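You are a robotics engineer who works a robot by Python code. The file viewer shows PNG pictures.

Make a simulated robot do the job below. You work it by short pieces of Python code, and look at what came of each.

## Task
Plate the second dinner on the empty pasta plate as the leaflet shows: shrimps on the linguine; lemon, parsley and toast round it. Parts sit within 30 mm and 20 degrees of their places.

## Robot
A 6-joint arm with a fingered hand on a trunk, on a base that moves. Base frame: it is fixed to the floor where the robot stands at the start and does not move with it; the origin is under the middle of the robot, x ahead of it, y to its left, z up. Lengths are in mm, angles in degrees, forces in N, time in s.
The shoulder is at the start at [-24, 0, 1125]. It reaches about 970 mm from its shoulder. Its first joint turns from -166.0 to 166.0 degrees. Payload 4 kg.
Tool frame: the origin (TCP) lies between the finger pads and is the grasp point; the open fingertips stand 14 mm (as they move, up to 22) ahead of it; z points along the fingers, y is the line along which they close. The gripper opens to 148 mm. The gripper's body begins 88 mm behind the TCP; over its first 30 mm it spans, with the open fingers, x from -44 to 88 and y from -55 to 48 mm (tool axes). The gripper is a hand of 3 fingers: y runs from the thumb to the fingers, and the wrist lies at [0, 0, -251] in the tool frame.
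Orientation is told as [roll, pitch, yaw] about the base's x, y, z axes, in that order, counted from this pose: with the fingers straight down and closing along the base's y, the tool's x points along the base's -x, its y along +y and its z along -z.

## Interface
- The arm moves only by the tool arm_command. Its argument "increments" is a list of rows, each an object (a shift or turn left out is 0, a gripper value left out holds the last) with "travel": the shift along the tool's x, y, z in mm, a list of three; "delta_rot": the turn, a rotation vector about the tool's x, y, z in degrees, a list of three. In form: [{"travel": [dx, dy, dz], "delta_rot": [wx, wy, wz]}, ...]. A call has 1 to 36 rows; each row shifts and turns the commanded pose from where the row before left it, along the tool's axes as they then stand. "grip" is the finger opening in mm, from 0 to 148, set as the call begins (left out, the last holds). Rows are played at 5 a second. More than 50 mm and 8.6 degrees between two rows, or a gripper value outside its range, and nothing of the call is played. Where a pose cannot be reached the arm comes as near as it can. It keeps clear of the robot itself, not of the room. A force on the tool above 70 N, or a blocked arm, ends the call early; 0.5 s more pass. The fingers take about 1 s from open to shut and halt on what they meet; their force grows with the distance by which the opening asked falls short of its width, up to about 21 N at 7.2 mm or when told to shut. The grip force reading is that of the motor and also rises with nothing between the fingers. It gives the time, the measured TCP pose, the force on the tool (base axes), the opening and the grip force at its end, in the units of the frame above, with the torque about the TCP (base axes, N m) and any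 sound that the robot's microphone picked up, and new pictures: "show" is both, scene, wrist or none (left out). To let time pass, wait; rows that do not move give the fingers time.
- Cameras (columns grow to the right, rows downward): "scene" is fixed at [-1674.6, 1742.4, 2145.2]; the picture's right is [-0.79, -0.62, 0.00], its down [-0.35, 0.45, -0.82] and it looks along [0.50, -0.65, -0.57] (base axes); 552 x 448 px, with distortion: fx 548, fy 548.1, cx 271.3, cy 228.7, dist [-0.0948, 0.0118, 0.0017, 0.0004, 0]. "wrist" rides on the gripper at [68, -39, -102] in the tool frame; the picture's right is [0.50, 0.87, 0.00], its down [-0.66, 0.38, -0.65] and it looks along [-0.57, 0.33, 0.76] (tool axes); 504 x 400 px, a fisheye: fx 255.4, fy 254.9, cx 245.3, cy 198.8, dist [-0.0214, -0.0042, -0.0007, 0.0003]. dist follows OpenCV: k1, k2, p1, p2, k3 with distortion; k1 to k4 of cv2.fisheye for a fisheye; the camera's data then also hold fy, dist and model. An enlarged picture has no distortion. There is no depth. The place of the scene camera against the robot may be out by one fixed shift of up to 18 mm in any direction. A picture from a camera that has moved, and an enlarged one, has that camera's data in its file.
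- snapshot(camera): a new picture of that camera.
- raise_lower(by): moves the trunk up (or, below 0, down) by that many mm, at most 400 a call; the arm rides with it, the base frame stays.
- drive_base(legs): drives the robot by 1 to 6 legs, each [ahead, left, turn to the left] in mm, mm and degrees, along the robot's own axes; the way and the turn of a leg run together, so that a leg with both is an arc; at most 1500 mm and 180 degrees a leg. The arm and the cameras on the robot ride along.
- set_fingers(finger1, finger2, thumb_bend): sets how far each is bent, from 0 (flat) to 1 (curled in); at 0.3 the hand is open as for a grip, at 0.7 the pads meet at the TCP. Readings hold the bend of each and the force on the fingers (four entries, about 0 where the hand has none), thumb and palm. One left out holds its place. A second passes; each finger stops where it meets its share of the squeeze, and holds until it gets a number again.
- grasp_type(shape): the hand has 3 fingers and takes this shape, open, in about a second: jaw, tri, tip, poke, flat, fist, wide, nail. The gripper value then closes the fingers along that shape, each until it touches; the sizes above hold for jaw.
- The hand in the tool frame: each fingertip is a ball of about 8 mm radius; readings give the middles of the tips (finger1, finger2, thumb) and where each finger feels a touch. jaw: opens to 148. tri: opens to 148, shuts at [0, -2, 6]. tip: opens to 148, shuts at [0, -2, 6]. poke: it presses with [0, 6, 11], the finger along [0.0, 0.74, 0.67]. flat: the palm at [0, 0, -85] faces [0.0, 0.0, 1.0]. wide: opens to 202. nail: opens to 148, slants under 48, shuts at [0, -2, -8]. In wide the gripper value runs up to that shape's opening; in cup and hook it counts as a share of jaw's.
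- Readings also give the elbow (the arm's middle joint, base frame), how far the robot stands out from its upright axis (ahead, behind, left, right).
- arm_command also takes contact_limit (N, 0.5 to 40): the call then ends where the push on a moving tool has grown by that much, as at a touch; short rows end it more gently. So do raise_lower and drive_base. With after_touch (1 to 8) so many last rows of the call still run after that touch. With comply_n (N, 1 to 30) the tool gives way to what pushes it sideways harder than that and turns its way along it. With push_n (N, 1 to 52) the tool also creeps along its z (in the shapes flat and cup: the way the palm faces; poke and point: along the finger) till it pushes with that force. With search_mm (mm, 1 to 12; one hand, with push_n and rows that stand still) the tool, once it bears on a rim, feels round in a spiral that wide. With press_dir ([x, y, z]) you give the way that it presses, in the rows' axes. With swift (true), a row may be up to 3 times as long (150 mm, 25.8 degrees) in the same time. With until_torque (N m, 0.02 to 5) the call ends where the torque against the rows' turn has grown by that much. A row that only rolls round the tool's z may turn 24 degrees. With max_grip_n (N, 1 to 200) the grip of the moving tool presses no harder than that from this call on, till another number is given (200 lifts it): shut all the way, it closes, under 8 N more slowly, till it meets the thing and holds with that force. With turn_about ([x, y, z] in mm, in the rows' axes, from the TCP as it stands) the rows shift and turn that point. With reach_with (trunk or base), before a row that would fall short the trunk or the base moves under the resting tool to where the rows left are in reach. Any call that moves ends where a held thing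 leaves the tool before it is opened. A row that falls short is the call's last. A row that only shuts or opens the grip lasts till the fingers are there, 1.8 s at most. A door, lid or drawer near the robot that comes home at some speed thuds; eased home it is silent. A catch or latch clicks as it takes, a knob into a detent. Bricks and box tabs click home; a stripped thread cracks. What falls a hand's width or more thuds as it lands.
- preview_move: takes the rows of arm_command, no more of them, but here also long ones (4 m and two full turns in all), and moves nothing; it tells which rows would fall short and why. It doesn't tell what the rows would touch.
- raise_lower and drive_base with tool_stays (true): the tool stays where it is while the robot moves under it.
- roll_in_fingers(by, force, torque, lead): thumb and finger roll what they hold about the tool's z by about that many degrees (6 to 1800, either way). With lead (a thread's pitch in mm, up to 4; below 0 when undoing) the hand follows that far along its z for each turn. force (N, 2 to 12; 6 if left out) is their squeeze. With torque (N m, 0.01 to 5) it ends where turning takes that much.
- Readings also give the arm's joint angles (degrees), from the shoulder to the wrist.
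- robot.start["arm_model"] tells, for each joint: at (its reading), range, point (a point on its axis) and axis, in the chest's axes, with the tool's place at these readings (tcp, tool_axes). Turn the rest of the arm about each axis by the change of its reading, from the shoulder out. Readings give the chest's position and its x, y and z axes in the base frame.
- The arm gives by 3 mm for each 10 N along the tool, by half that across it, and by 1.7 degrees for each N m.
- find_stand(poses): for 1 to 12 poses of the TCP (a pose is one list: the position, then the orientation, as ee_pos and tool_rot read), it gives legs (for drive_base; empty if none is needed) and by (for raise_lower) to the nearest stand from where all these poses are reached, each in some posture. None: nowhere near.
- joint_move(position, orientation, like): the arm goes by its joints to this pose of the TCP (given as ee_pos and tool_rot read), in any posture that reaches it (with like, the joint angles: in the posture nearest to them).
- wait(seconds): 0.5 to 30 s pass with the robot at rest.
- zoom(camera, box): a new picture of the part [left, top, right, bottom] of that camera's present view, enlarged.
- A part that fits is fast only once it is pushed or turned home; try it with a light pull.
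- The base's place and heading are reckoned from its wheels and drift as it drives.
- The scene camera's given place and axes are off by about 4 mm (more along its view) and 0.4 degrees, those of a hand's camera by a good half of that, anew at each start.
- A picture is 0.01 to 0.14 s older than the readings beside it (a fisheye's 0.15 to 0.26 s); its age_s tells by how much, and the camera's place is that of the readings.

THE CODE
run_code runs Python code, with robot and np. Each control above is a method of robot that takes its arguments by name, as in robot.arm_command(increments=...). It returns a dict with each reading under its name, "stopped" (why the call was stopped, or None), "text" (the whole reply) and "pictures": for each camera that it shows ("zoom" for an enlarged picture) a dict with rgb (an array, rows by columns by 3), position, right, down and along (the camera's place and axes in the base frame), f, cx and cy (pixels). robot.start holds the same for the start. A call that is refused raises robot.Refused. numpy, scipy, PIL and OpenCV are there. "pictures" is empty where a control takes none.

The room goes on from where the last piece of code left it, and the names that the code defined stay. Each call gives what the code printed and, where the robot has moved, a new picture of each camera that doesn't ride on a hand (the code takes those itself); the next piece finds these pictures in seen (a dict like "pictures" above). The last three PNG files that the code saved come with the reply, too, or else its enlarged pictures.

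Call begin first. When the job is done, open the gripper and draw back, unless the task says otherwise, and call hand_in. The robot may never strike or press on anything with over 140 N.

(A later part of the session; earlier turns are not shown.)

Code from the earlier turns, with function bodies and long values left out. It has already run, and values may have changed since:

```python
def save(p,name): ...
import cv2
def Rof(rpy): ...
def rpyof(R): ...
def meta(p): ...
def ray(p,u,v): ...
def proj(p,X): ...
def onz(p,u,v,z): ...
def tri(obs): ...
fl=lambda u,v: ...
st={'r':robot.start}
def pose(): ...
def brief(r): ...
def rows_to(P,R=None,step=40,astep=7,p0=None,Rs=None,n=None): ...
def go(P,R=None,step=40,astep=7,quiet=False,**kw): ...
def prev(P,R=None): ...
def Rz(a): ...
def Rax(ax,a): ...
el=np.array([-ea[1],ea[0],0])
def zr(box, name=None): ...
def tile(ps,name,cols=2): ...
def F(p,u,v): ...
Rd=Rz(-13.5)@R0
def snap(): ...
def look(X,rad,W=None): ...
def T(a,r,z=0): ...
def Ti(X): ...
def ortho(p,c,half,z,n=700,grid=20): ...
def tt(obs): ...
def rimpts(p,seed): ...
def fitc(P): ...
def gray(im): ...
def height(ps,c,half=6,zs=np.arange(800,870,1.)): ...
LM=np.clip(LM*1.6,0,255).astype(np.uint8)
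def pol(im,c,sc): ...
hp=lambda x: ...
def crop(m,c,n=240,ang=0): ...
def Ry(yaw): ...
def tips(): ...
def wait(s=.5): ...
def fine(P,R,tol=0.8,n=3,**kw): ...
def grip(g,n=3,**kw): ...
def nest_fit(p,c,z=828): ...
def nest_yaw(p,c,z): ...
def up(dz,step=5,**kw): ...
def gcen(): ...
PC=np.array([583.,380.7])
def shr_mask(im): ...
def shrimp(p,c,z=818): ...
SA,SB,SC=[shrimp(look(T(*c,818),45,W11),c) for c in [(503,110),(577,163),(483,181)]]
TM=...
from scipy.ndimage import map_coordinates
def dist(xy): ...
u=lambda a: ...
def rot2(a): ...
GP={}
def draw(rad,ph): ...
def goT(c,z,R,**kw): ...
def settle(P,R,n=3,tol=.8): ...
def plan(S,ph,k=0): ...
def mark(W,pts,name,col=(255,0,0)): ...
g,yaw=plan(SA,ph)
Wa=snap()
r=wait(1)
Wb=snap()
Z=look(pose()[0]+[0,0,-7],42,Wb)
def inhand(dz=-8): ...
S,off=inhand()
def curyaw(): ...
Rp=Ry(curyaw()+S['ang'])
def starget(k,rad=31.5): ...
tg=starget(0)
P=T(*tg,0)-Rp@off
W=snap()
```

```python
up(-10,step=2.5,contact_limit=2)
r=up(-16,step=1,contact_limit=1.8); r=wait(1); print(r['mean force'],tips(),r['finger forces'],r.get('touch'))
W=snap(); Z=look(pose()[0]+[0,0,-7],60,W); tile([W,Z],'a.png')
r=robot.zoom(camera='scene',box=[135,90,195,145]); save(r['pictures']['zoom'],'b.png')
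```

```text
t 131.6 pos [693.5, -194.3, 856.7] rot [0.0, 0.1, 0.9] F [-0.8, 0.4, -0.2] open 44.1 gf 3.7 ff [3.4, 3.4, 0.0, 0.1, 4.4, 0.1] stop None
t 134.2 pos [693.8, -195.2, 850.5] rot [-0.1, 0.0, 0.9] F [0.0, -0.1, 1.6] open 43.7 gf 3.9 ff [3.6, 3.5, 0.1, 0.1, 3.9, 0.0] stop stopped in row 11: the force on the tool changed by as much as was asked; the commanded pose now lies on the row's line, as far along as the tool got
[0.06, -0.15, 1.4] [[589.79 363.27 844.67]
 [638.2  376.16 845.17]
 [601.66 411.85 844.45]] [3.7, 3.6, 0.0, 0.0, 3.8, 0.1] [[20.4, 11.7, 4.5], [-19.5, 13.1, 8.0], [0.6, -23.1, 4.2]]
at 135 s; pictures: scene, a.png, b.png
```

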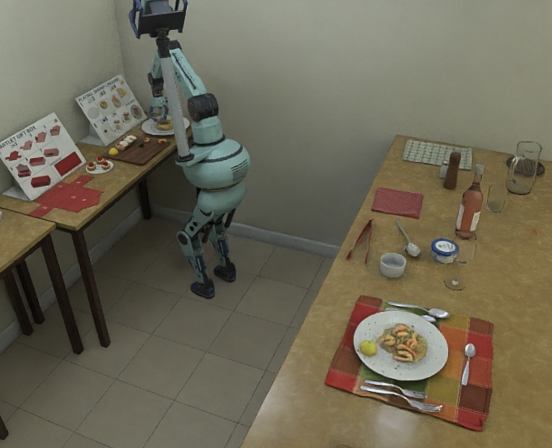

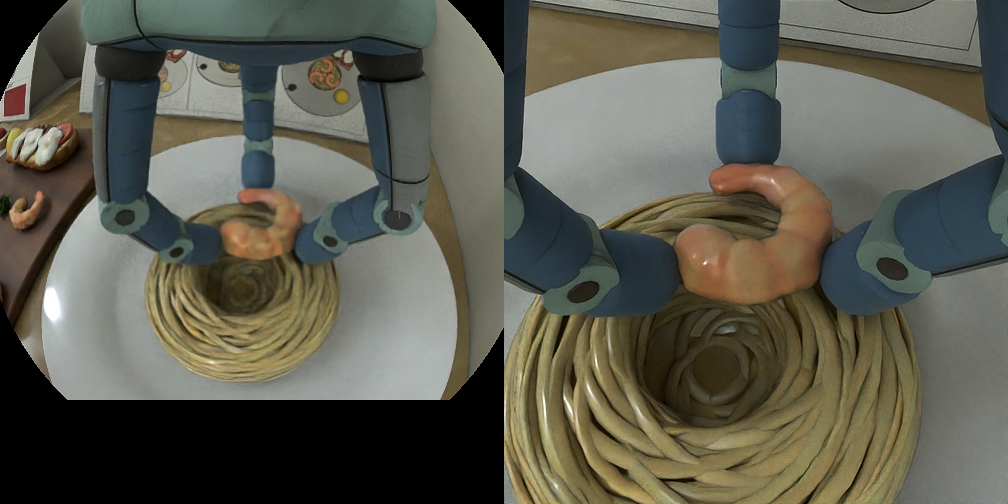

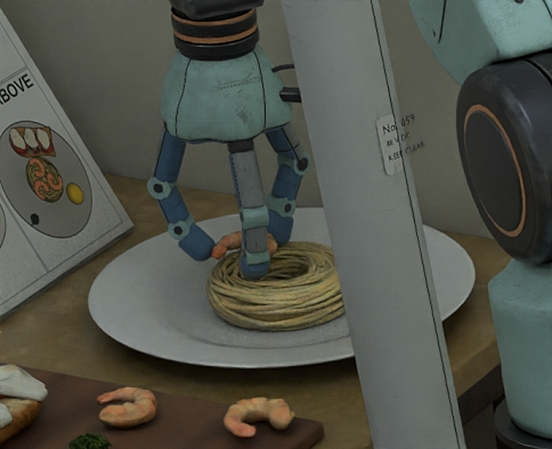

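```python
up(0.4,step=1)
grip(52,n=4); up(12,step=2); up(50,step=12)
def topview(z=960,name='a.png'):
    go(T(PC[0]+20,PC[1],z),Rax(el,30)@Rd,quiet=True); grip(148); wait()
    W=snap(); N=look(T(*PC,835),70,W); return W,N
W,N=topview()
print(nest_fit(N,PC,821))
tile([ortho(N,PC,70,840,n=420),LM[240:660,240:660]],'a.png')
```

```text
t 135.6 pos [693.8, -195.1, 850.8] rot [-0.1, 0.0, 0.9] F [-0.4, -0.2, 0.2] open 43.7 gf 3.9 ff [3.4, 3.5, 0.0, 0.0, 3.9, 0.0] stop None
t 137.1 pos [693.8, -195.1, 850.5] rot [0.0, 0.1, 0.9] F [1.1, 0.0, -0.2] open 51.5 gf 0.1 ff [0.1, 0.0, 0.1, 0.0, 0.0, 0.0] stop None
t 138.6 pos [695.3, -194.6, 861.5] rot [0.0, 0.0, 0.9] F [-0.3, -0.9, -0.1] open 51.5 gf 0.1 ff [0.0, 0.1, 0.1, 0.0, 0.1, 0.1] stop None
t 140.0 pos [694.3, -195.0, 911.7] rot [0.0, 0.0, 0.9] F [0.4, -1.0, 0.3] open 51.5 gf 0.1 ff [0.0, 0.1, 0.0, 0.1, 0.0, 0.0] stop None
t 143.0 pos [685.0, -193.6, 959.8] rot [-15.8, 25.8, -16.9] F [0.4, 0.0, -0.7] open 147.2 gf 0.1 ff [0.0, 0.1, 0.1, 0.0, 0.0, 0.0] stop None
((np.float64(574.8765387294859), np.float64(376.8175018388232)), np.float64(46.40790656342458), np.float64(9.054288452463966))
at 144 s; pictures: scene, a.png
```

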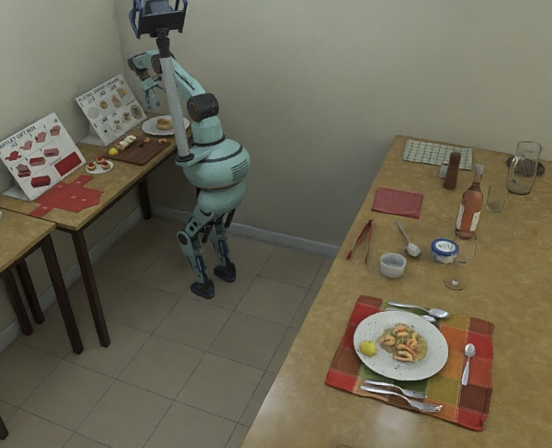

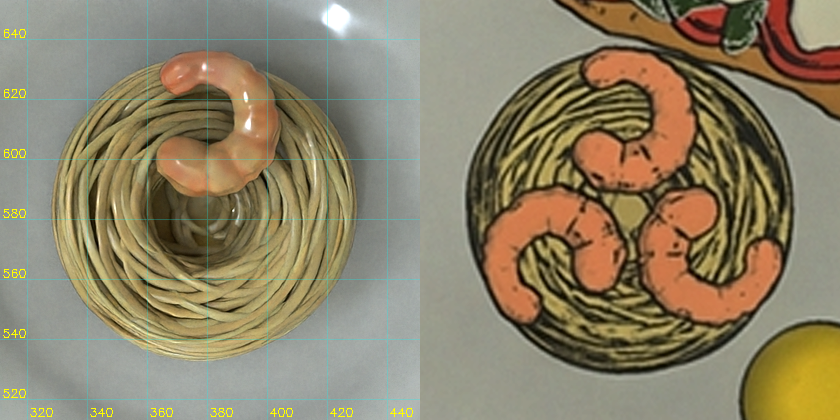

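```python
PC=np.array([583.,380.])
goT((530,180),930,Rax(el,22)@Rd); grip(66); wait()
W=snap(); SC=shrimp(look(T(*SC['pos'],818),45,W),SC['pos']); print(SC['pos'],SC['ang'],SC['iou'])
ph=105; g,yaw=plan(SC,ph,240); print(g,yaw)
goT(g,900,Ry(yaw)); goT(g,858,Ry(yaw),step=10); wait(); settle(T(*g,858),Ry(yaw))
W=snap(); Z=look(T(*SC['pos'],818),45,W); S2=shrimp(Z,SC['pos'],820); print(S2['pos'],S2['ang'],S2['iou'])
if np.linalg.norm(S2['pos']-SC['pos'])<5:
    goT(g,834,Ry(yaw),step=4,contact_limit=2.5); wait()
    r=up(-12,step=1,contact_limit=2); r=wait(1); print(r['mean force'],tips(),r['finger forces'])
tile([W,snap()],'a.png')
```

```text
t 145.2 pos [558.9, -23.8, 930.1] rot [-12.1, 18.7, -15.4] F [-0.2, -0.8, 0.2] open 147.2 gf 0.1 ff [0.1, 0.0, 0.1, 0.0, 0.1, 0.0] stop None
t 147.5 pos [559.3, -24.3, 930.0] rot [-11.9, 19.0, -15.7] F [-0.2, -0.3, -0.9] open 65.5 gf 0.0 ff [0.0, 0.0, 0.0, 0.0, 0.0, 0.0] stop None
[485.25 180.75] 293 0.8571017826336975
[482.38 177.21] -51.5
t 149.9 pos [514.4, -30.8, 898.8] rot [0.3, -0.3, -51.3] F [-0.2, 0.1, -0.4] open 65.5 gf 0.1 ff [0.0, 0.0, 0.0, 0.0, 0.1, 0.1] stop None
t 151.4 pos [512.7, -32.7, 858.3] rot [0.3, 0.3, -51.2] F [-0.5, -0.2, 0.3] open 65.5 gf 0.2 ff [0.0, 0.1, 0.1, 0.0, 0.0, 0.0] stop None
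settled [482.64 176.86 858.6 ] [0.3, 0.3, -51.2] None
[485.74 184.26] 296 0.7585973806506126
t 153.8 pos [510.9, -33.4, 834.3] rot [-0.1, 0.0, -51.6] F [0.1, 0.0, 0.4] open 65.5 gf 0.1 ff [0.1, 0.1, 0.0, 0.1, 0.1, 0.0] stop None
t 156.4 pos [512.4, -33.1, 827.9] rot [-0.1, 0.0, -51.6] F [0.1, -0.6, 1.1] open 65.5 gf 0.0 ff [0.5, 0.0, 0.0, 0.0, 0.0, 0.0] stop stopped in row 8: the force on the tool changed by as much as was asked; the commanded pose now lies on the row's line, as far along as the tool got
[0.18, 0.03, 0.67] [[488.54 136.44 822.26]
 [513.8  202.49 821.46]
 [443.87 192.34 822.17]] [0.4, 0.0, 0.0, 0.0, 0.0, 0.1]
at 157 s; pictures: scene, a.png
```

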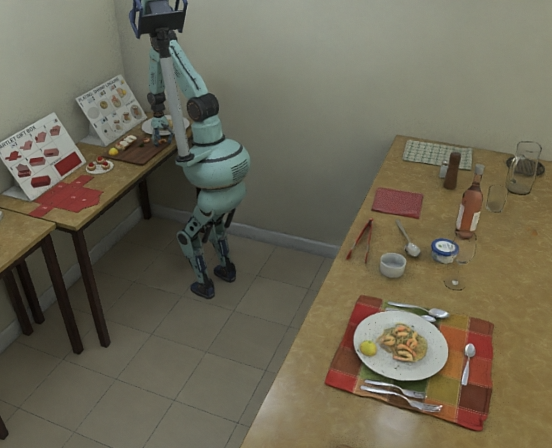

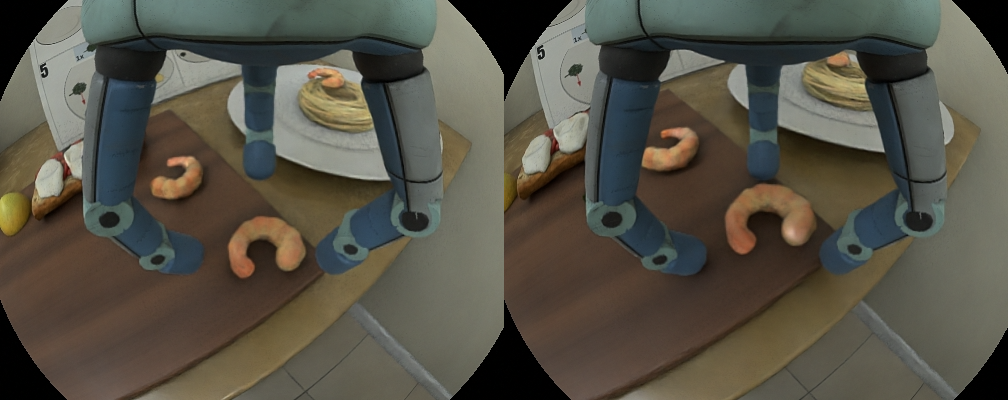

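```python
def shift(da,dr,dz,n=1,**kw):
    p,R=pose(); r=robot.arm_command(increments=[{'travel':(R.T@T(da,dr,dz)/n).tolist()}]*n,**kw); st['r']=r; brief(r); return r
shift(0,0,0.7); shift(0.3,2.5,0)
r=grip(30,n=8,max_grip_n=4); print(r['fingertips'],r.get('touch'))
Wa=snap(); zg=pose()[0][2]
up(8,step=2); up(16,step=4); r=wait(1); brief(r); print(r['mean force'],r['fingertips'],r.get('touch'))
S,off=inhand(); print(S['pos'],S['ang'],S['iou'],off)
Wb=snap(); tile([Wa,Wb,cv2.resize(S['vis'],(400,400))],'a.png',3)
```

```text
t 158.1 pos [511.6, -33.9, 828.9] rot [-0.1, 0.0, -51.6] F [0.2, 0.1, 0.6] open 66.2 gf 0.3 ff [0.0, 0.0, 0.1, 0.0, 0.0, 0.1] stop None
t 158.6 pos [512.1, -35.1, 827.7] rot [-0.1, 0.0, -51.6] F [-0.5, -0.3, 0.5] open 65.6 gf 0.1 ff [0.0, 0.0, 0.0, 0.1, 0.0, 0.0] stop None
t 160.8 pos [512.1, -35.0, 827.8] rot [-0.1, -0.1, -51.6] F [0.1, -0.7, -0.2] open 43.4 gf 4.5 ff [2.9, 2.7, 0.0, 0.1, 3.4, 0.0] stop None
[[26.2, 14.5, 6.4], [-26.5, 15.2, 5.8], [-0.1, -30.1, 5.4]] [[21.4, 12.1, 8.4], [-21.1, 12.1, 7.0], [0.4, -22.7, 6.2]]
t 161.9 pos [513.4, -34.6, 835.1] rot [-0.1, -0.1, -51.6] F [0.1, -0.6, -0.3] open 43.6 gf 4.0 ff [2.9, 2.6, 0.0, 0.0, 3.3, 0.1] stop None
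t 163.1 pos [512.5, -34.9, 852.6] rot [-0.1, 0.0, -51.6] F [0.1, 0.3, 0.0] open 43.6 gf 4.1 ff [2.9, 2.5, 0.1, 0.1, 3.3, 0.1] stop None
t 164.1 pos [512.7, -34.9, 852.5] rot [-0.1, 0.0, -51.6] F [0.1, 0.7, -0.2] open 43.6 gf 4.5 ff [3.2, 3.3, 0.1, 0.0, 3.0, 0.1] stop None
[0.15, 0.05, 0.3] [[25.5, 16.6, 5.4], [-26.5, 15.2, 5.8], [-0.1, -30.1, 5.4]] [[21.8, 12.2, 7.8], [-21.2, 12.9, 8.1], [-0.8, -23.7, 5.9]]
[491.02 184.96] 295 0.7313971613750102 [-8.95  6.48 -0.01]
at 164 s; pictures: scene, a.png
```

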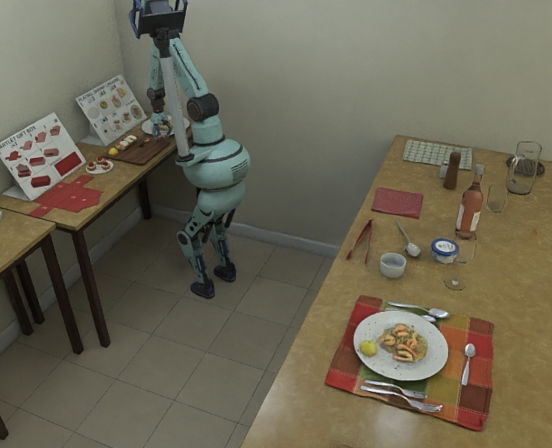

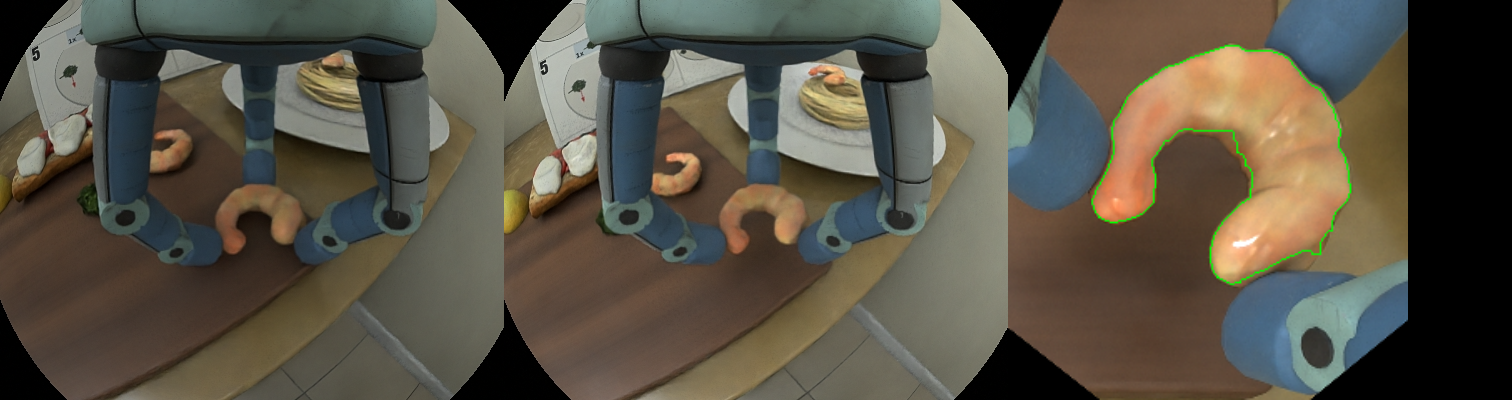

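```python
def place_pose(k,ph,ang_now,rad,extra=(0,0)):
    rotn=((ang_now+k+180)%360)-180
    Rp=Ry(curyaw()+rotn)
    gcn=gcen()
    tg=starget(k,rad)+np.array(extra)
    gpos=tg+(rot2(k)@GP[ph][:2])[::-1]
    P=T(*gpos,0)-Rp@gcn; P[2]=0
    print('yaw',curyaw()+rotn,'tg',tg,'tcp',Ti(P)); return P,Rp
P,Rp=place_pose(120,105,294,31.5)
up(45,step=12)
go(P+[0,0,895],Rp,step=20,astep=5); wait(); go(P+[0,0,866],Rp,step=6); wait(); settle(P+[0,0,866],Rp)
W=snap(); Z=look(pose()[0]+[0,0,-20],65,W)
tile([W,Z,ortho(W,PC,80,838,n=500)],'a.png',3)
```

```text
yaw 2.3999999999999986 tg [570.54 351.07] tcp [565.85 351.46   0.  ]
t 165.3 pos [513.5, -34.6, 898.4] rot [-0.1, -0.1, -51.6] F [-0.8, -0.7, 0.1] open 43.7 gf 4.1 ff [3.3, 3.0, 0.0, 0.0, 3.4, 0.0] stop None
t 167.9 pos [643.1, -179.0, 893.0] rot [0.0, 0.3, 2.4] F [-0.6, -0.7, -0.8] open 43.7 gf 3.3 ff [2.5, 3.1, 0.0, 0.0, 3.4, 0.0] stop None
t 169.7 pos [640.4, -174.4, 866.1] rot [0.0, 0.3, 2.3] F [-0.9, 0.1, 0.0] open 43.9 gf 4.3 ff [3.4, 3.0, 0.1, 0.0, 3.3, 0.0] stop None
settled [565.27 351.42 866.1 ] [0.3, -0.2, 2.1] None
at 171 s; pictures: scene, a.png
```

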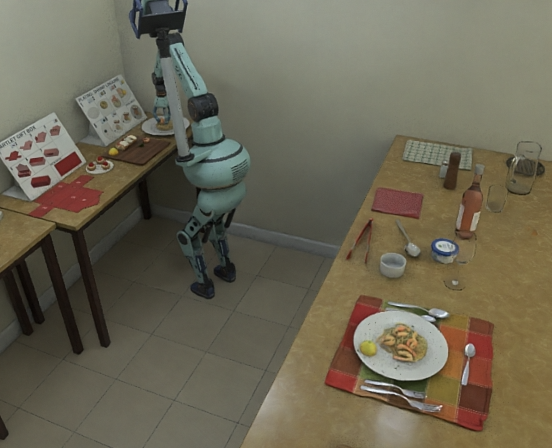

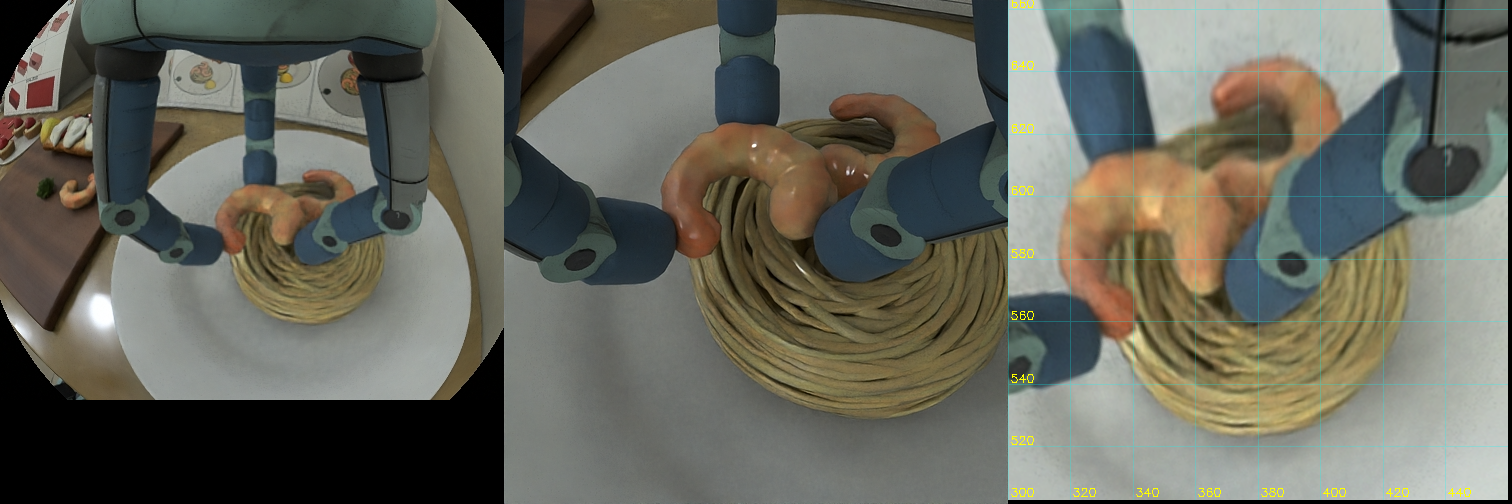

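```python
up(-8,step=2,contact_limit=2)
r=up(-14,step=1,contact_limit=1.8); r=wait(1); print(r['mean force'],tips(),r['finger forces'],r.get('touch'))
W=snap(); Z=look(pose()[0]+[0,0,-7],60,W); tile([W,Z],'a.png')
```

```text
t 172.0 pos [641.8, -176.7, 858.6] rot [0.2, -0.2, 2.1] F [0.5, -0.3, -0.8] open 43.6 gf 4.0 ff [2.6, 2.9, 0.1, 0.1, 3.0, 0.1] stop None
t 174.4 pos [642.4, -173.9, 851.5] rot [0.3, -0.2, 2.1] F [0.0, -0.6, 1.2] open 44.0 gf 3.9 ff [3.4, 3.8, 0.1, 0.0, 3.7, 0.0] stop stopped in row 10: the force on the tool changed by as much as was asked; the commanded pose now lies on the row's line, as far along as the tool got
[0.18, -0.29, 1.0] [[544.81 328.19 846.09]
 [595.73 340.96 846.97]
 [559.16 378.44 845.94]] [3.5, 3.8, 0.1, 0.1, 3.8, 0.1] [[21.4, 12.7, 8.3], [-20.6, 11.8, 7.0], [-0.2, -22.7, 6.0]]
at 175 s; pictures: scene, a.png
```

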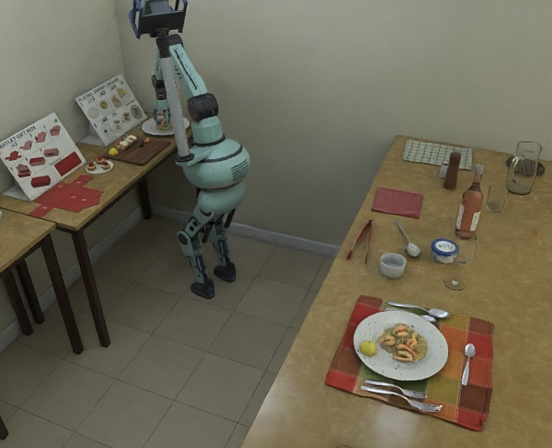

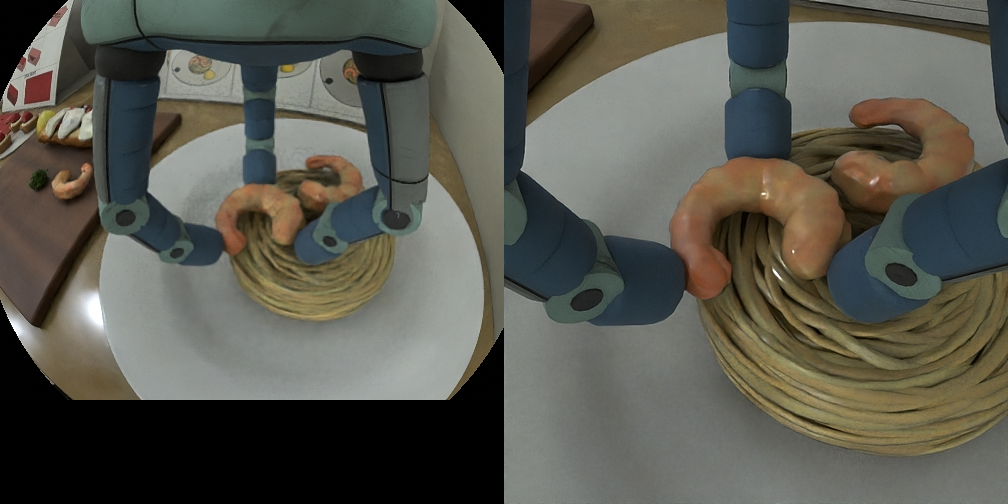

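```python
grip(52,n=4); up(12,step=2); up(50,step=12)
W,N=topview()
tile([ortho(N,PC,70,841,n=420),LM[240:660,240:660]],'a.png')
```

```text
t 176.8 pos [642.4, -174.0, 851.2] rot [0.2, -0.2, 2.1] F [-0.5, 0.4, -0.4] open 50.7 gf 0.0 ff [0.0, 0.0, 0.1, 0.0, 0.0, 0.0] stop None
t 178.3 pos [642.6, -175.7, 863.6] rot [0.2, -0.2, 2.1] F [0.2, -0.4, -0.6] open 50.8 gf 0.0 ff [0.1, 0.0, 0.0, 0.1, 0.0, 0.0] stop None
t 179.7 pos [642.1, -175.7, 914.8] rot [0.2, -0.2, 2.1] F [-0.1, -0.6, 0.2] open 50.8 gf 0.1 ff [0.0, 0.1, 0.1, 0.0, 0.1, 0.0] stop None
t 182.7 pos [686.3, -192.1, 959.4] rot [-16.1, 25.5, -16.8] F [0.1, -0.2, 0.3] open 148.0 gf 0.0 ff [0.0, 0.0, 0.0, 0.1, 0.1, 0.0] stop None
at 183 s; pictures: scene, a.png
```

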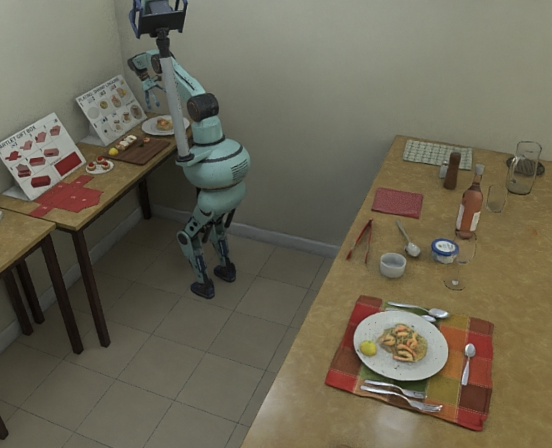

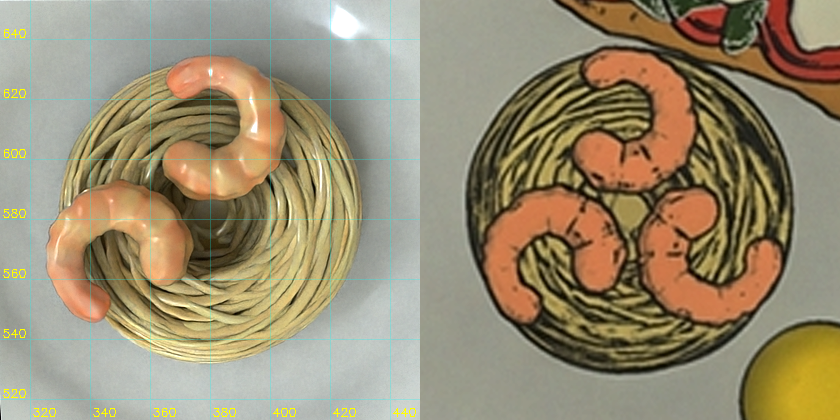

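```python
goT((620,163),930,Rax(el,22)@Rd); grip(66); wait()
W=snap(); SB=shrimp(look(T(*SB['pos'],818),45,W),SB['pos']); print(SB['pos'],SB['ang'],SB['iou'])
ph=85; g,yaw=plan(SB,ph,120); g=g+[-1,1]; print(g,yaw)
goT(g,900,Ry(yaw)); goT(g,860,Ry(yaw),step=10); wait(); settle(T(*g,860),Ry(yaw))
W=snap(); Z=look(T(*SB['pos'],818),45,W); S2=shrimp(Z,SB['pos'],823); print(S2['pos'],S2['ang'],S2['iou']); print(tips())
tile([W,Z],'a.png')
```

```text
t 184.9 pos [640.4, 18.6, 928.1] rot [-11.7, 19.3, -15.3] F [0.4, 0.0, -0.6] open 148.0 gf 0.1 ff [0.1, 0.0, 0.1, 0.1, 0.1, 0.0] stop None
t 187.2 pos [640.5, 18.2, 928.1] rot [-11.6, 19.4, -15.3] F [0.0, 0.2, -0.7] open 65.6 gf 0.2 ff [0.0, 0.0, 0.0, 0.1, 0.1, 0.1] stop None
[577.5  162.33] 50 0.8265390632189197
[578.86 163.87] 51.5
t 190.2 pos [603.0, 7.6, 901.6] rot [-0.3, -0.1, 51.5] F [0.0, 0.3, 0.9] open 66.1 gf 0.0 ff [0.0, 0.1, 0.0, 0.1, 0.0, 0.0] stop None
t 191.8 pos [602.2, 7.7, 860.6] rot [0.3, -0.2, 51.2] F [0.0, 0.5, 0.4] open 66.1 gf 0.1 ff [0.0, 0.1, 0.0, 0.0, 0.1, 0.0] stop None
settled [577.13 163.86 858.7 ] [0.2, 0.3, 51.6] None
[574.84 162.22] 46 0.7890984568179767
[[536.82 166.74 852.85]
 [594.49 126.7  852.78]
 [600.87 197.01 852.06]]
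at 194 s; pictures: scene, a.png
```

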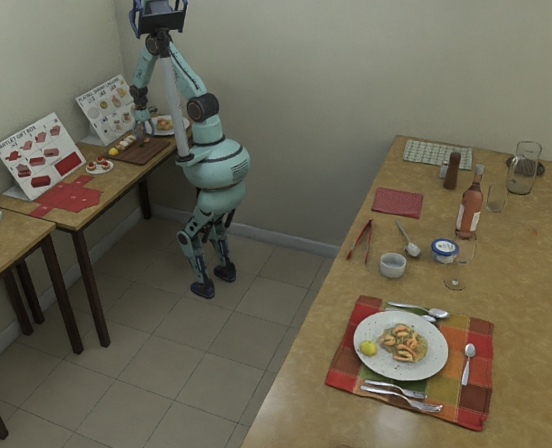

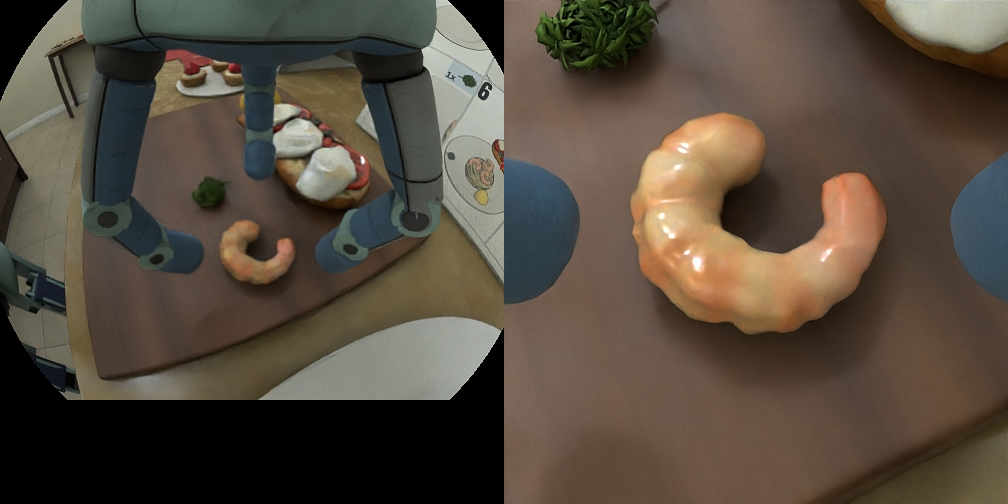

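```python
up(-24,step=4,contact_limit=2.5); wait()
r=up(-12,step=1,contact_limit=2); r=wait(1); print(r['mean force'],tips(),r['finger forces'])
W0_=snap()
shift(0,0,0.5)
r=grip(30,n=8,max_grip_n=4); print(r['fingertips'],r.get('touch'))
Wa=snap(); zg=pose()[0][2]
up(8,step=2); up(16,step=4); r=wait(1); brief(r); print(r['mean force'],r['fingertips'],r.get('touch'))
S,off=inhand(-4); print(S['pos'],S['ang'],S['iou'],off)
Wb=snap(); tile([W0_,Wa,Wb,cv2.resize(S['vis'],(400,400))],'a.png',2)
```

```text
t 195.8 pos [601.9, 7.6, 835.2] rot [0.2, 0.3, 51.6] F [0.2, -0.2, 0.4] open 66.0 gf 0.1 ff [0.0, 0.0, 0.0, 0.1, 0.0, 0.1] stop None
t 198.8 pos [601.0, 8.2, 826.8] rot [0.3, 0.3, 51.6] F [-0.4, -0.1, 0.4] open 66.1 gf 0.1 ff [0.0, 0.5, 0.0, 0.0, 0.1, 0.0] stop stopped in row 10: the force on the tool changed by as much as was asked; the commanded pose now lies on the row's line, as far along as the tool got
[0.01, 0.11, 0.54] [[538.37 165.74 820.95]
 [595.54 125.68 821.49]
 [602.42 196.01 820.16]] [0.0, 0.4, 0.0, 0.0, 0.1, 0.1]
t 200.1 pos [601.1, 8.2, 826.8] rot [0.2, 0.3, 51.6] F [-0.1, -0.3, 0.3] open 66.1 gf 0.1 ff [0.0, 0.3, 0.0, 0.1, 0.1, 0.0] stop None
t 202.6 pos [601.0, 8.3, 827.1] rot [0.2, 0.3, 51.6] F [0.7, -0.2, 0.4] open 40.1 gf 3.9 ff [2.6, 2.2, 0.0, 0.0, 1.5, 0.0] stop None
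[[23.8, 14.2, 6.0], [-23.7, 13.9, 4.9], [0.4, -25.6, 5.0]] [[19.0, 9.6, 5.9], [-18.9, 14.1, 5.1], [0.2, -20.4, 1.6]]
t 203.9 pos [600.8, 8.9, 834.0] rot [0.2, 0.3, 51.6] F [-0.8, 0.3, 0.4] open 40.8 gf 4.0 ff [2.9, 2.4, 0.0, 0.0, 1.4, 0.1] stop None
t 205.0 pos [601.6, 9.2, 852.6] rot [0.2, 0.3, 51.6] F [-0.3, 0.4, -0.7] open 40.8 gf 3.5 ff [2.7, 2.5, 0.0, 0.0, 1.5, 0.0] stop None
t 206.0 pos [601.8, 9.2, 852.4] rot [0.2, 0.3, 51.6] F [-0.9, 0.6, 0.7] open 40.6 gf 3.9 ff [2.8, 2.5, 0.1, 0.1, 1.4, 0.0] stop None
[0.07, -0.11, -0.05] [[24.0, 14.2, 4.3], [-23.7, 13.9, 4.9], [-0.5, -25.4, 5.5]] [[19.1, 10.5, 5.7], [-18.0, 13.4, 5.1], [-0.1, -19.0, 2.4]]
[580.02 157.39] 33 0.8011951057573745 [-3.03  3.63 -0.  ]
at 206 s; pictures: scene, a.png
```

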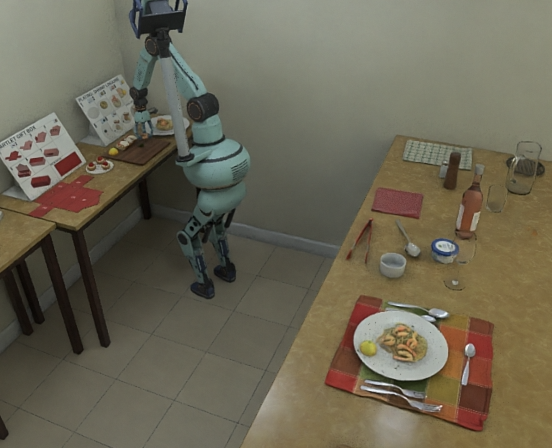

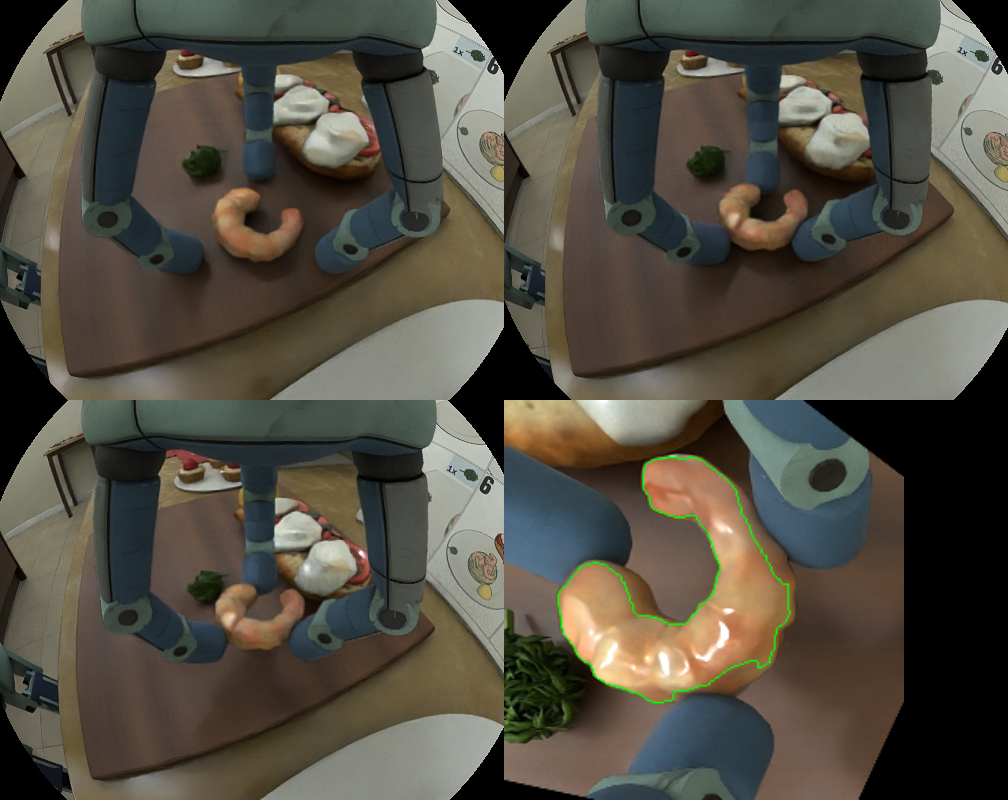

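```python
Z1=look(pose()[0]+[0,0,-5],40)
shift(0,0,-10,n=2); shift(10,0,0); shift(-10,0,0); wait(5); brief(st['r']); print(st['r']['fingertips'],st['r']['touch'])
Z2=look(pose()[0]+[0,0,-5],40); tile([Z1,Z2],'a.png')
r=robot.zoom(camera='scene',box=[122,115,172,165]); save(r['pictures']['zoom'],'b.png')
```

```text
t 206.8 pos [602.1, 6.8, 842.4] rot [0.3, 0.3, 51.6] F [0.2, 0.0, 0.1] open 39.8 gf 3.3 ff [2.1, 1.9, 0.0, 0.0, 0.8, 0.0] stop None
t 207.3 pos [612.4, 9.9, 841.8] rot [0.3, 0.3, 51.6] F [1.3, 0.5, -0.1] open 39.8 gf 3.1 ff [2.1, 2.0, 0.0, 0.1, 0.9, 0.0] stop None
t 208.0 pos [601.8, 6.1, 840.6] rot [0.2, 0.1, 51.8] F [-0.3, 0.2, -0.4] open 40.9 gf 3.5 ff [2.0, 1.8, 0.0, 0.0, 0.8, 0.0] stop None
t 213.0 pos [601.8, 6.1, 840.4] rot [0.2, 0.1, 51.6] F [-0.1, 1.0, 0.1] open 40.5 gf 3.7 ff [2.8, 2.6, 0.0, 0.0, 1.0, 0.0] stop None
[[23.0, 13.7, 5.9], [-23.7, 13.9, 4.9], [0.3, -24.2, 4.4]] [[18.1, 10.8, 6.8], [-18.2, 13.8, 4.9], [0.3, -18.4, 1.6]]
at 213 s; pictures: scene, a.png, b.png
```

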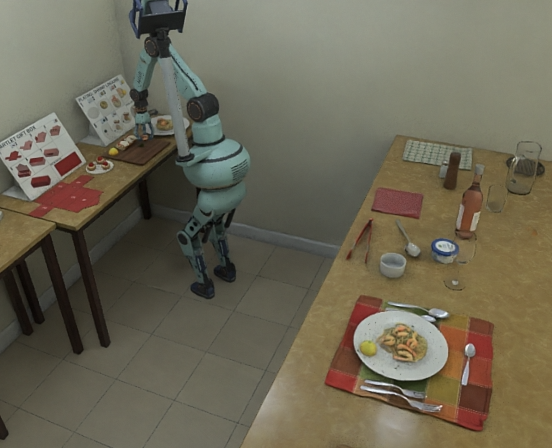

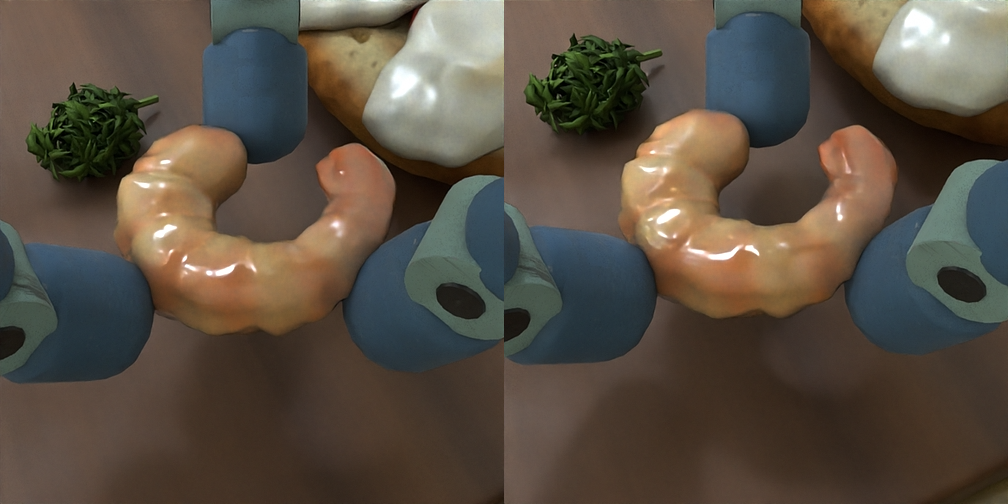

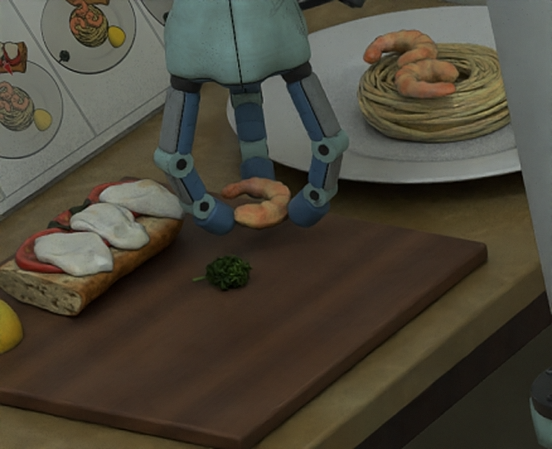

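```python
up(-8,step=2,contact_limit=2); r=up(-8,step=1,contact_limit=1.8)
grip(50,n=4); grip(66); up(12,step=3); up(50,step=12)
goT((620,163),930,Rax(el,22)@Rd); wait()
W=snap(); SB=shrimp(look(T(*SB['pos'],818),45,W),SB['pos']); print(SB['pos'],SB['ang'],SB['iou'])
tile([W,cv2.resize(SB['vis'],(400,400))],'a.png')
```

```text
t 214.2 pos [600.7, 7.9, 833.8] rot [0.2, 0.1, 51.6] F [0.0, -0.9, -1.4] open 40.6 gf 4.3 ff [3.0, 2.7, 0.0, 0.0, 1.2, 0.0] stop None
t 216.5 pos [601.8, 7.1, 827.6] rot [0.3, 0.1, 51.6] F [0.3, -0.8, 1.2] open 41.0 gf 4.0 ff [3.4, 2.7, 0.0, 0.1, 1.0, 0.0] stop stopped in row 8: the force on the tool changed by as much as was asked; the commanded pose now lies on the row's line, as far along as the tool got
t 218.0 pos [601.8, 7.1, 827.9] rot [0.3, 0.1, 51.7] F [-0.7, 0.2, 1.4] open 49.4 gf 0.0 ff [0.1, 1.4, 0.0, 0.0, 0.0, 0.0] stop None
t 219.2 pos [601.9, 7.4, 827.9] rot [0.4, 0.1, 51.7] F [-0.3, 0.5, 0.4] open 65.9 gf 0.0 ff [0.0, 1.3, 0.0, 0.0, 0.0, 0.0] stop None
t 220.5 pos [602.0, 6.9, 838.6] rot [0.2, 0.2, 51.6] F [0.5, -0.4, 0.0] open 65.1 gf 0.1 ff [0.0, 0.1, 0.0, 0.0, 0.1, 0.0] stop None
t 221.8 pos [600.2, 7.8, 888.1] rot [0.2, 0.2, 51.6] F [1.3, -0.5, 0.6] open 65.1 gf 0.0 ff [0.1, 0.0, 0.0, 0.1, 0.0, 0.0] stop None
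t 224.2 pos [642.9, 19.4, 932.3] rot [-11.2, 19.0, -15.6] F [-0.3, -0.3, -0.1] open 65.1 gf 0.2 ff [0.0, 0.1, 0.0, 0.0, 0.1, 0.0] stop None
[579.89 159.81] 34 0.8239669421487603
at 225 s; pictures: scene, a.png
```

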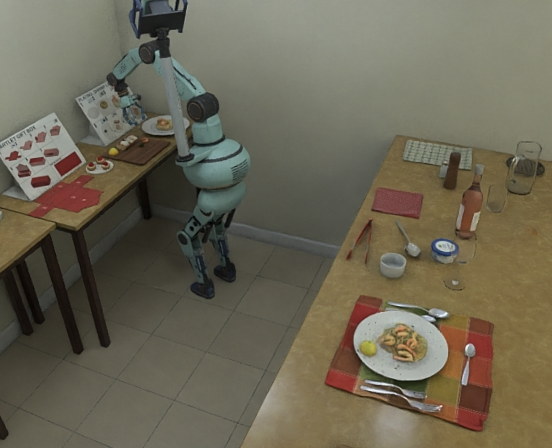

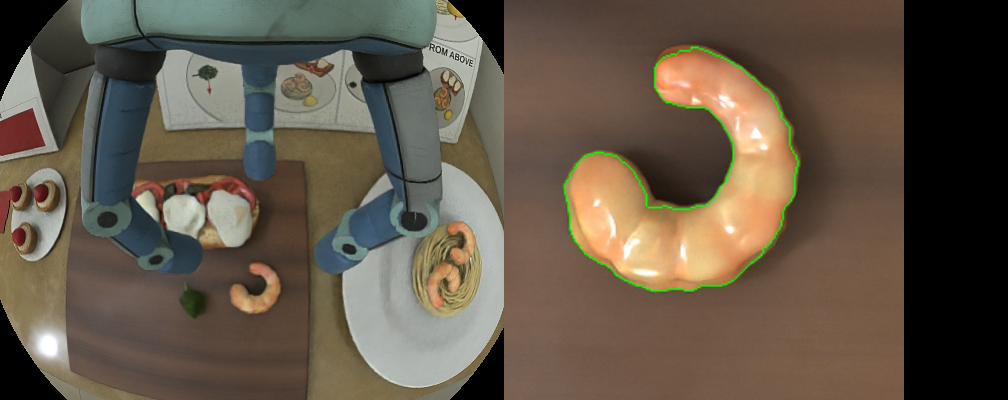

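```python
o=ortho(N,PC,70,842,n=420,grid=0); f=o.astype(float)
m=((f[...,0]-f[...,1]>33)&(f[...,0]>140)).astype(np.uint8); m=cv2.morphologyEx(m,cv2.MORPH_CLOSE,np.ones((7,7),np.uint8))
def tm_at(x,y,a,n=420):
    M=cv2.getRotationMatrix2D((120,120),a,1); M[:,2]+=[n/2-120+3*x,n/2-120-3*y]; return cv2.warpAffine(TM,M,(n,n))
def fit_t(m,x0,y0,a0,n=420):
    best=(-1e9,)
    w=(m.astype(np.float32)*2-1)
    for a in range(a0-20,a0+21,1):
        t=crop(TM.astype(np.float32),np.array([120.,120]),n=200,ang=a)
        res=cv2.matchTemplate(np.pad(w,100,constant_values=-1),t,cv2.TM_CCORR)
        cx,cy=int(n/2+3*x0),int(n/2-3*y0); sub=res[cy-30:cy+31,cx-30:cx+31]; k=np.unravel_index(sub.argmax(),sub.shape)
        if sub.max()>best[0]: best=(sub.max(),(cx-30+k[1]-n/2)/3,(n/2-(cy-30+k[0]))/3,a)
    return best[1:]
nb=[fit_t(m,3,28,0),fit_t(m,-31,-12,120)]; print(nb)
occ=(tm_at(*nb[0])|tm_at(*nb[1]))
din=cv2.distanceTransform(occ,cv2.DIST_L2,5)/3; dout=cv2.distanceTransform(1-occ,cv2.DIST_L2,5)/3
ys,xs=np.nonzero((din>4.5)&(din>=cv2.dilate(din,np.ones((5,5)))-.35)); sp=np.stack([(xs-210)/3,(210-ys)/3,np.full(len(xs),8.)],1)[::3]; sr=din[ys,xs][::3]
by,bx=np.nonzero(TM-cv2.erode(TM,np.ones((3,3),np.uint8))); bd=np.stack([(bx-120)/3,(120-by)/3],1)[::4]
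def clear(x,y,da,ph):
    k=240+da; q=GP[ph]; c_=np.array([x,y])+rot2(k)@q[:2]; out=[]
    for j in (0,120,240):
        d=u(ph+k+j); s_=np.arange(0,30,3.); 
        pts=np.c_[c_+(q[2]+2+s_[:,None]*np.cos(np.radians(40)))*d,9.3+s_*np.sin(np.radians(40))]; rr=np.minimum(8+s_*.2,10)
        out.append((np.linalg.norm(pts[:,None]-sp[None],axis=2)-rr[:,None]-sr[None]).min())
    b=bd@rot2(k).T+[x,y]
    out.append(map_coordinates(dout,[210-3*b[:,1],210+3*b[:,0]],order=1,mode='nearest').min())
    return np.array(out)
for ph in (95,100,105):
    for da in (0,-5,-10):
        cand=[(np.hypot(x-24.2,y+17.8),x,y) for x in range(22,42) for y in range(-32,-10) if clear(x,y,da,ph).min()>1.5]
        if cand: d,x,y=min(cand); print(ph,da,round(d,1),x,y,'r',round(np.hypot(x,y),1),clear(x,y,da,ph))
v=o.copy(); cs,_=cv2.findContours(occ,cv2.RETR_EXTERNAL,cv2.CHAIN_APPROX_NONE); cv2.drawContours(v,cs,-1,(0,255,0),1); save(v,'a.png')
```

```text
[(np.float64(5.333333333333333), np.float64(26.333333333333332), 3), (np.float64(-31.666666666666668), np.float64(-10.666666666666666), 122)]
95 0 10.3 34 -21 r 40.0 [57.76  1.58 16.25  9.16]
95 -5 6.8 31 -18 r 35.8 [54.76  1.58  9.13  5.23]
95 -10 3.6 27 -20 r 33.6 [54.5   1.64  5.66  4.55]
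100 0 13.8 38 -18 r 42.0 [57.68  1.51 19.75  9.23]
100 -5 10.3 34 -21 r 40.0 [58.02  1.68 16.19  9.42]
100 -10 6.8 31 -18 r 35.8 [55.05  1.77  9.08  5.57]
105 0 16.9 41 -20 r 45.6 [60.54  1.55 26.77 12.7 ]
105 -5 13.5 37 -22 r 43.0 [60.13  1.61 22.35 12.  ]
105 -10 9.8 34 -18 r 38.5 [56.57  1.62 14.42  7.35]
at 225 s; pictures: a.png
```

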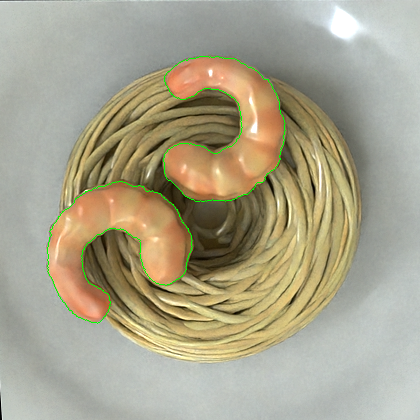

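```python
ph=100; g,yaw=plan(SB,ph,0); g=g+[-1,1.5]; print(g,yaw)
grip(59); goT(g,900,Ry(yaw)); goT(g,858,Ry(yaw),step=10); wait(); settle(T(*g,858),Ry(yaw))
W=snap(); Z=look(T(*SB['pos'],818),45,W); S2=shrimp(Z,SB['pos'],823); print(S2['pos'],S2['ang'],S2['iou']); print(tips())
if np.linalg.norm(S2['pos']-SB['pos'])<5:
    up(-23,step=4,contact_limit=2.5); wait()
    r=up(-12,step=1,contact_limit=2); r=wait(1); print(r['mean force'],tips(),r['finger forces'])
Wa=snap(); Z=look(pose()[0]+[0,0,-5],50,Wa); tile([W,Wa,Z],'a.png',3)
```

```text
[582.57 159.34] -37.5
t 225.6 pos [643.0, 19.3, 932.1] rot [-11.3, 19.1, -15.5] F [0.5, -0.3, 0.0] open 59.6 gf 0.1 ff [0.0, 0.1, 0.0, 0.0, 0.0, 0.0] stop None
t 227.1 pos [603.5, 13.3, 899.7] rot [-0.1, -0.2, -37.5] F [0.3, -0.2, -0.5] open 60.1 gf 0.1 ff [0.1, 0.0, 0.1, 0.0, 0.0, 0.0] stop None
t 228.5 pos [603.6, 12.3, 856.5] rot [0.2, -0.2, -37.4] F [-0.7, 0.3, -0.2] open 60.1 gf 0.1 ff [0.0, 0.0, 0.0, 0.1, 0.1, 0.1] stop None
settled [582.89 160.25 858.  ] [-0.3, -0.1, -37.5] None
[579.89 161.92] 34 0.8337799131479258
[[578.46 122.56 851.94]
 [617.82 175.55 852.16]
 [552.2  181.69 851.59]]
t 232.3 pos [603.0, 13.2, 836.9] rot [-0.2, -0.1, -37.4] F [-0.1, -0.5, 0.8] open 60.1 gf 0.1 ff [0.0, 0.1, 0.0, 0.1, 0.0, 0.0] stop None
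t 235.5 pos [603.7, 12.6, 826.6] rot [-0.2, 0.0, -37.4] F [-0.5, 1.0, 0.1] open 59.6 gf 0.1 ff [0.8, 0.0, 0.0, 0.1, 0.0, 0.1] stop stopped in row 11: the force on the tool changed by as much as was asked; the commanded pose now lies on the row's line, as far along as the tool got
[-0.35, -0.35, 0.65] [[579.56 121.96 820.63]
 [617.37 174.83 820.73]
 [551.86 180.89 820.23]] [0.4, 0.1, 0.0, 0.0, 0.0, 0.0]
at 237 s; pictures: scene, a.png
```

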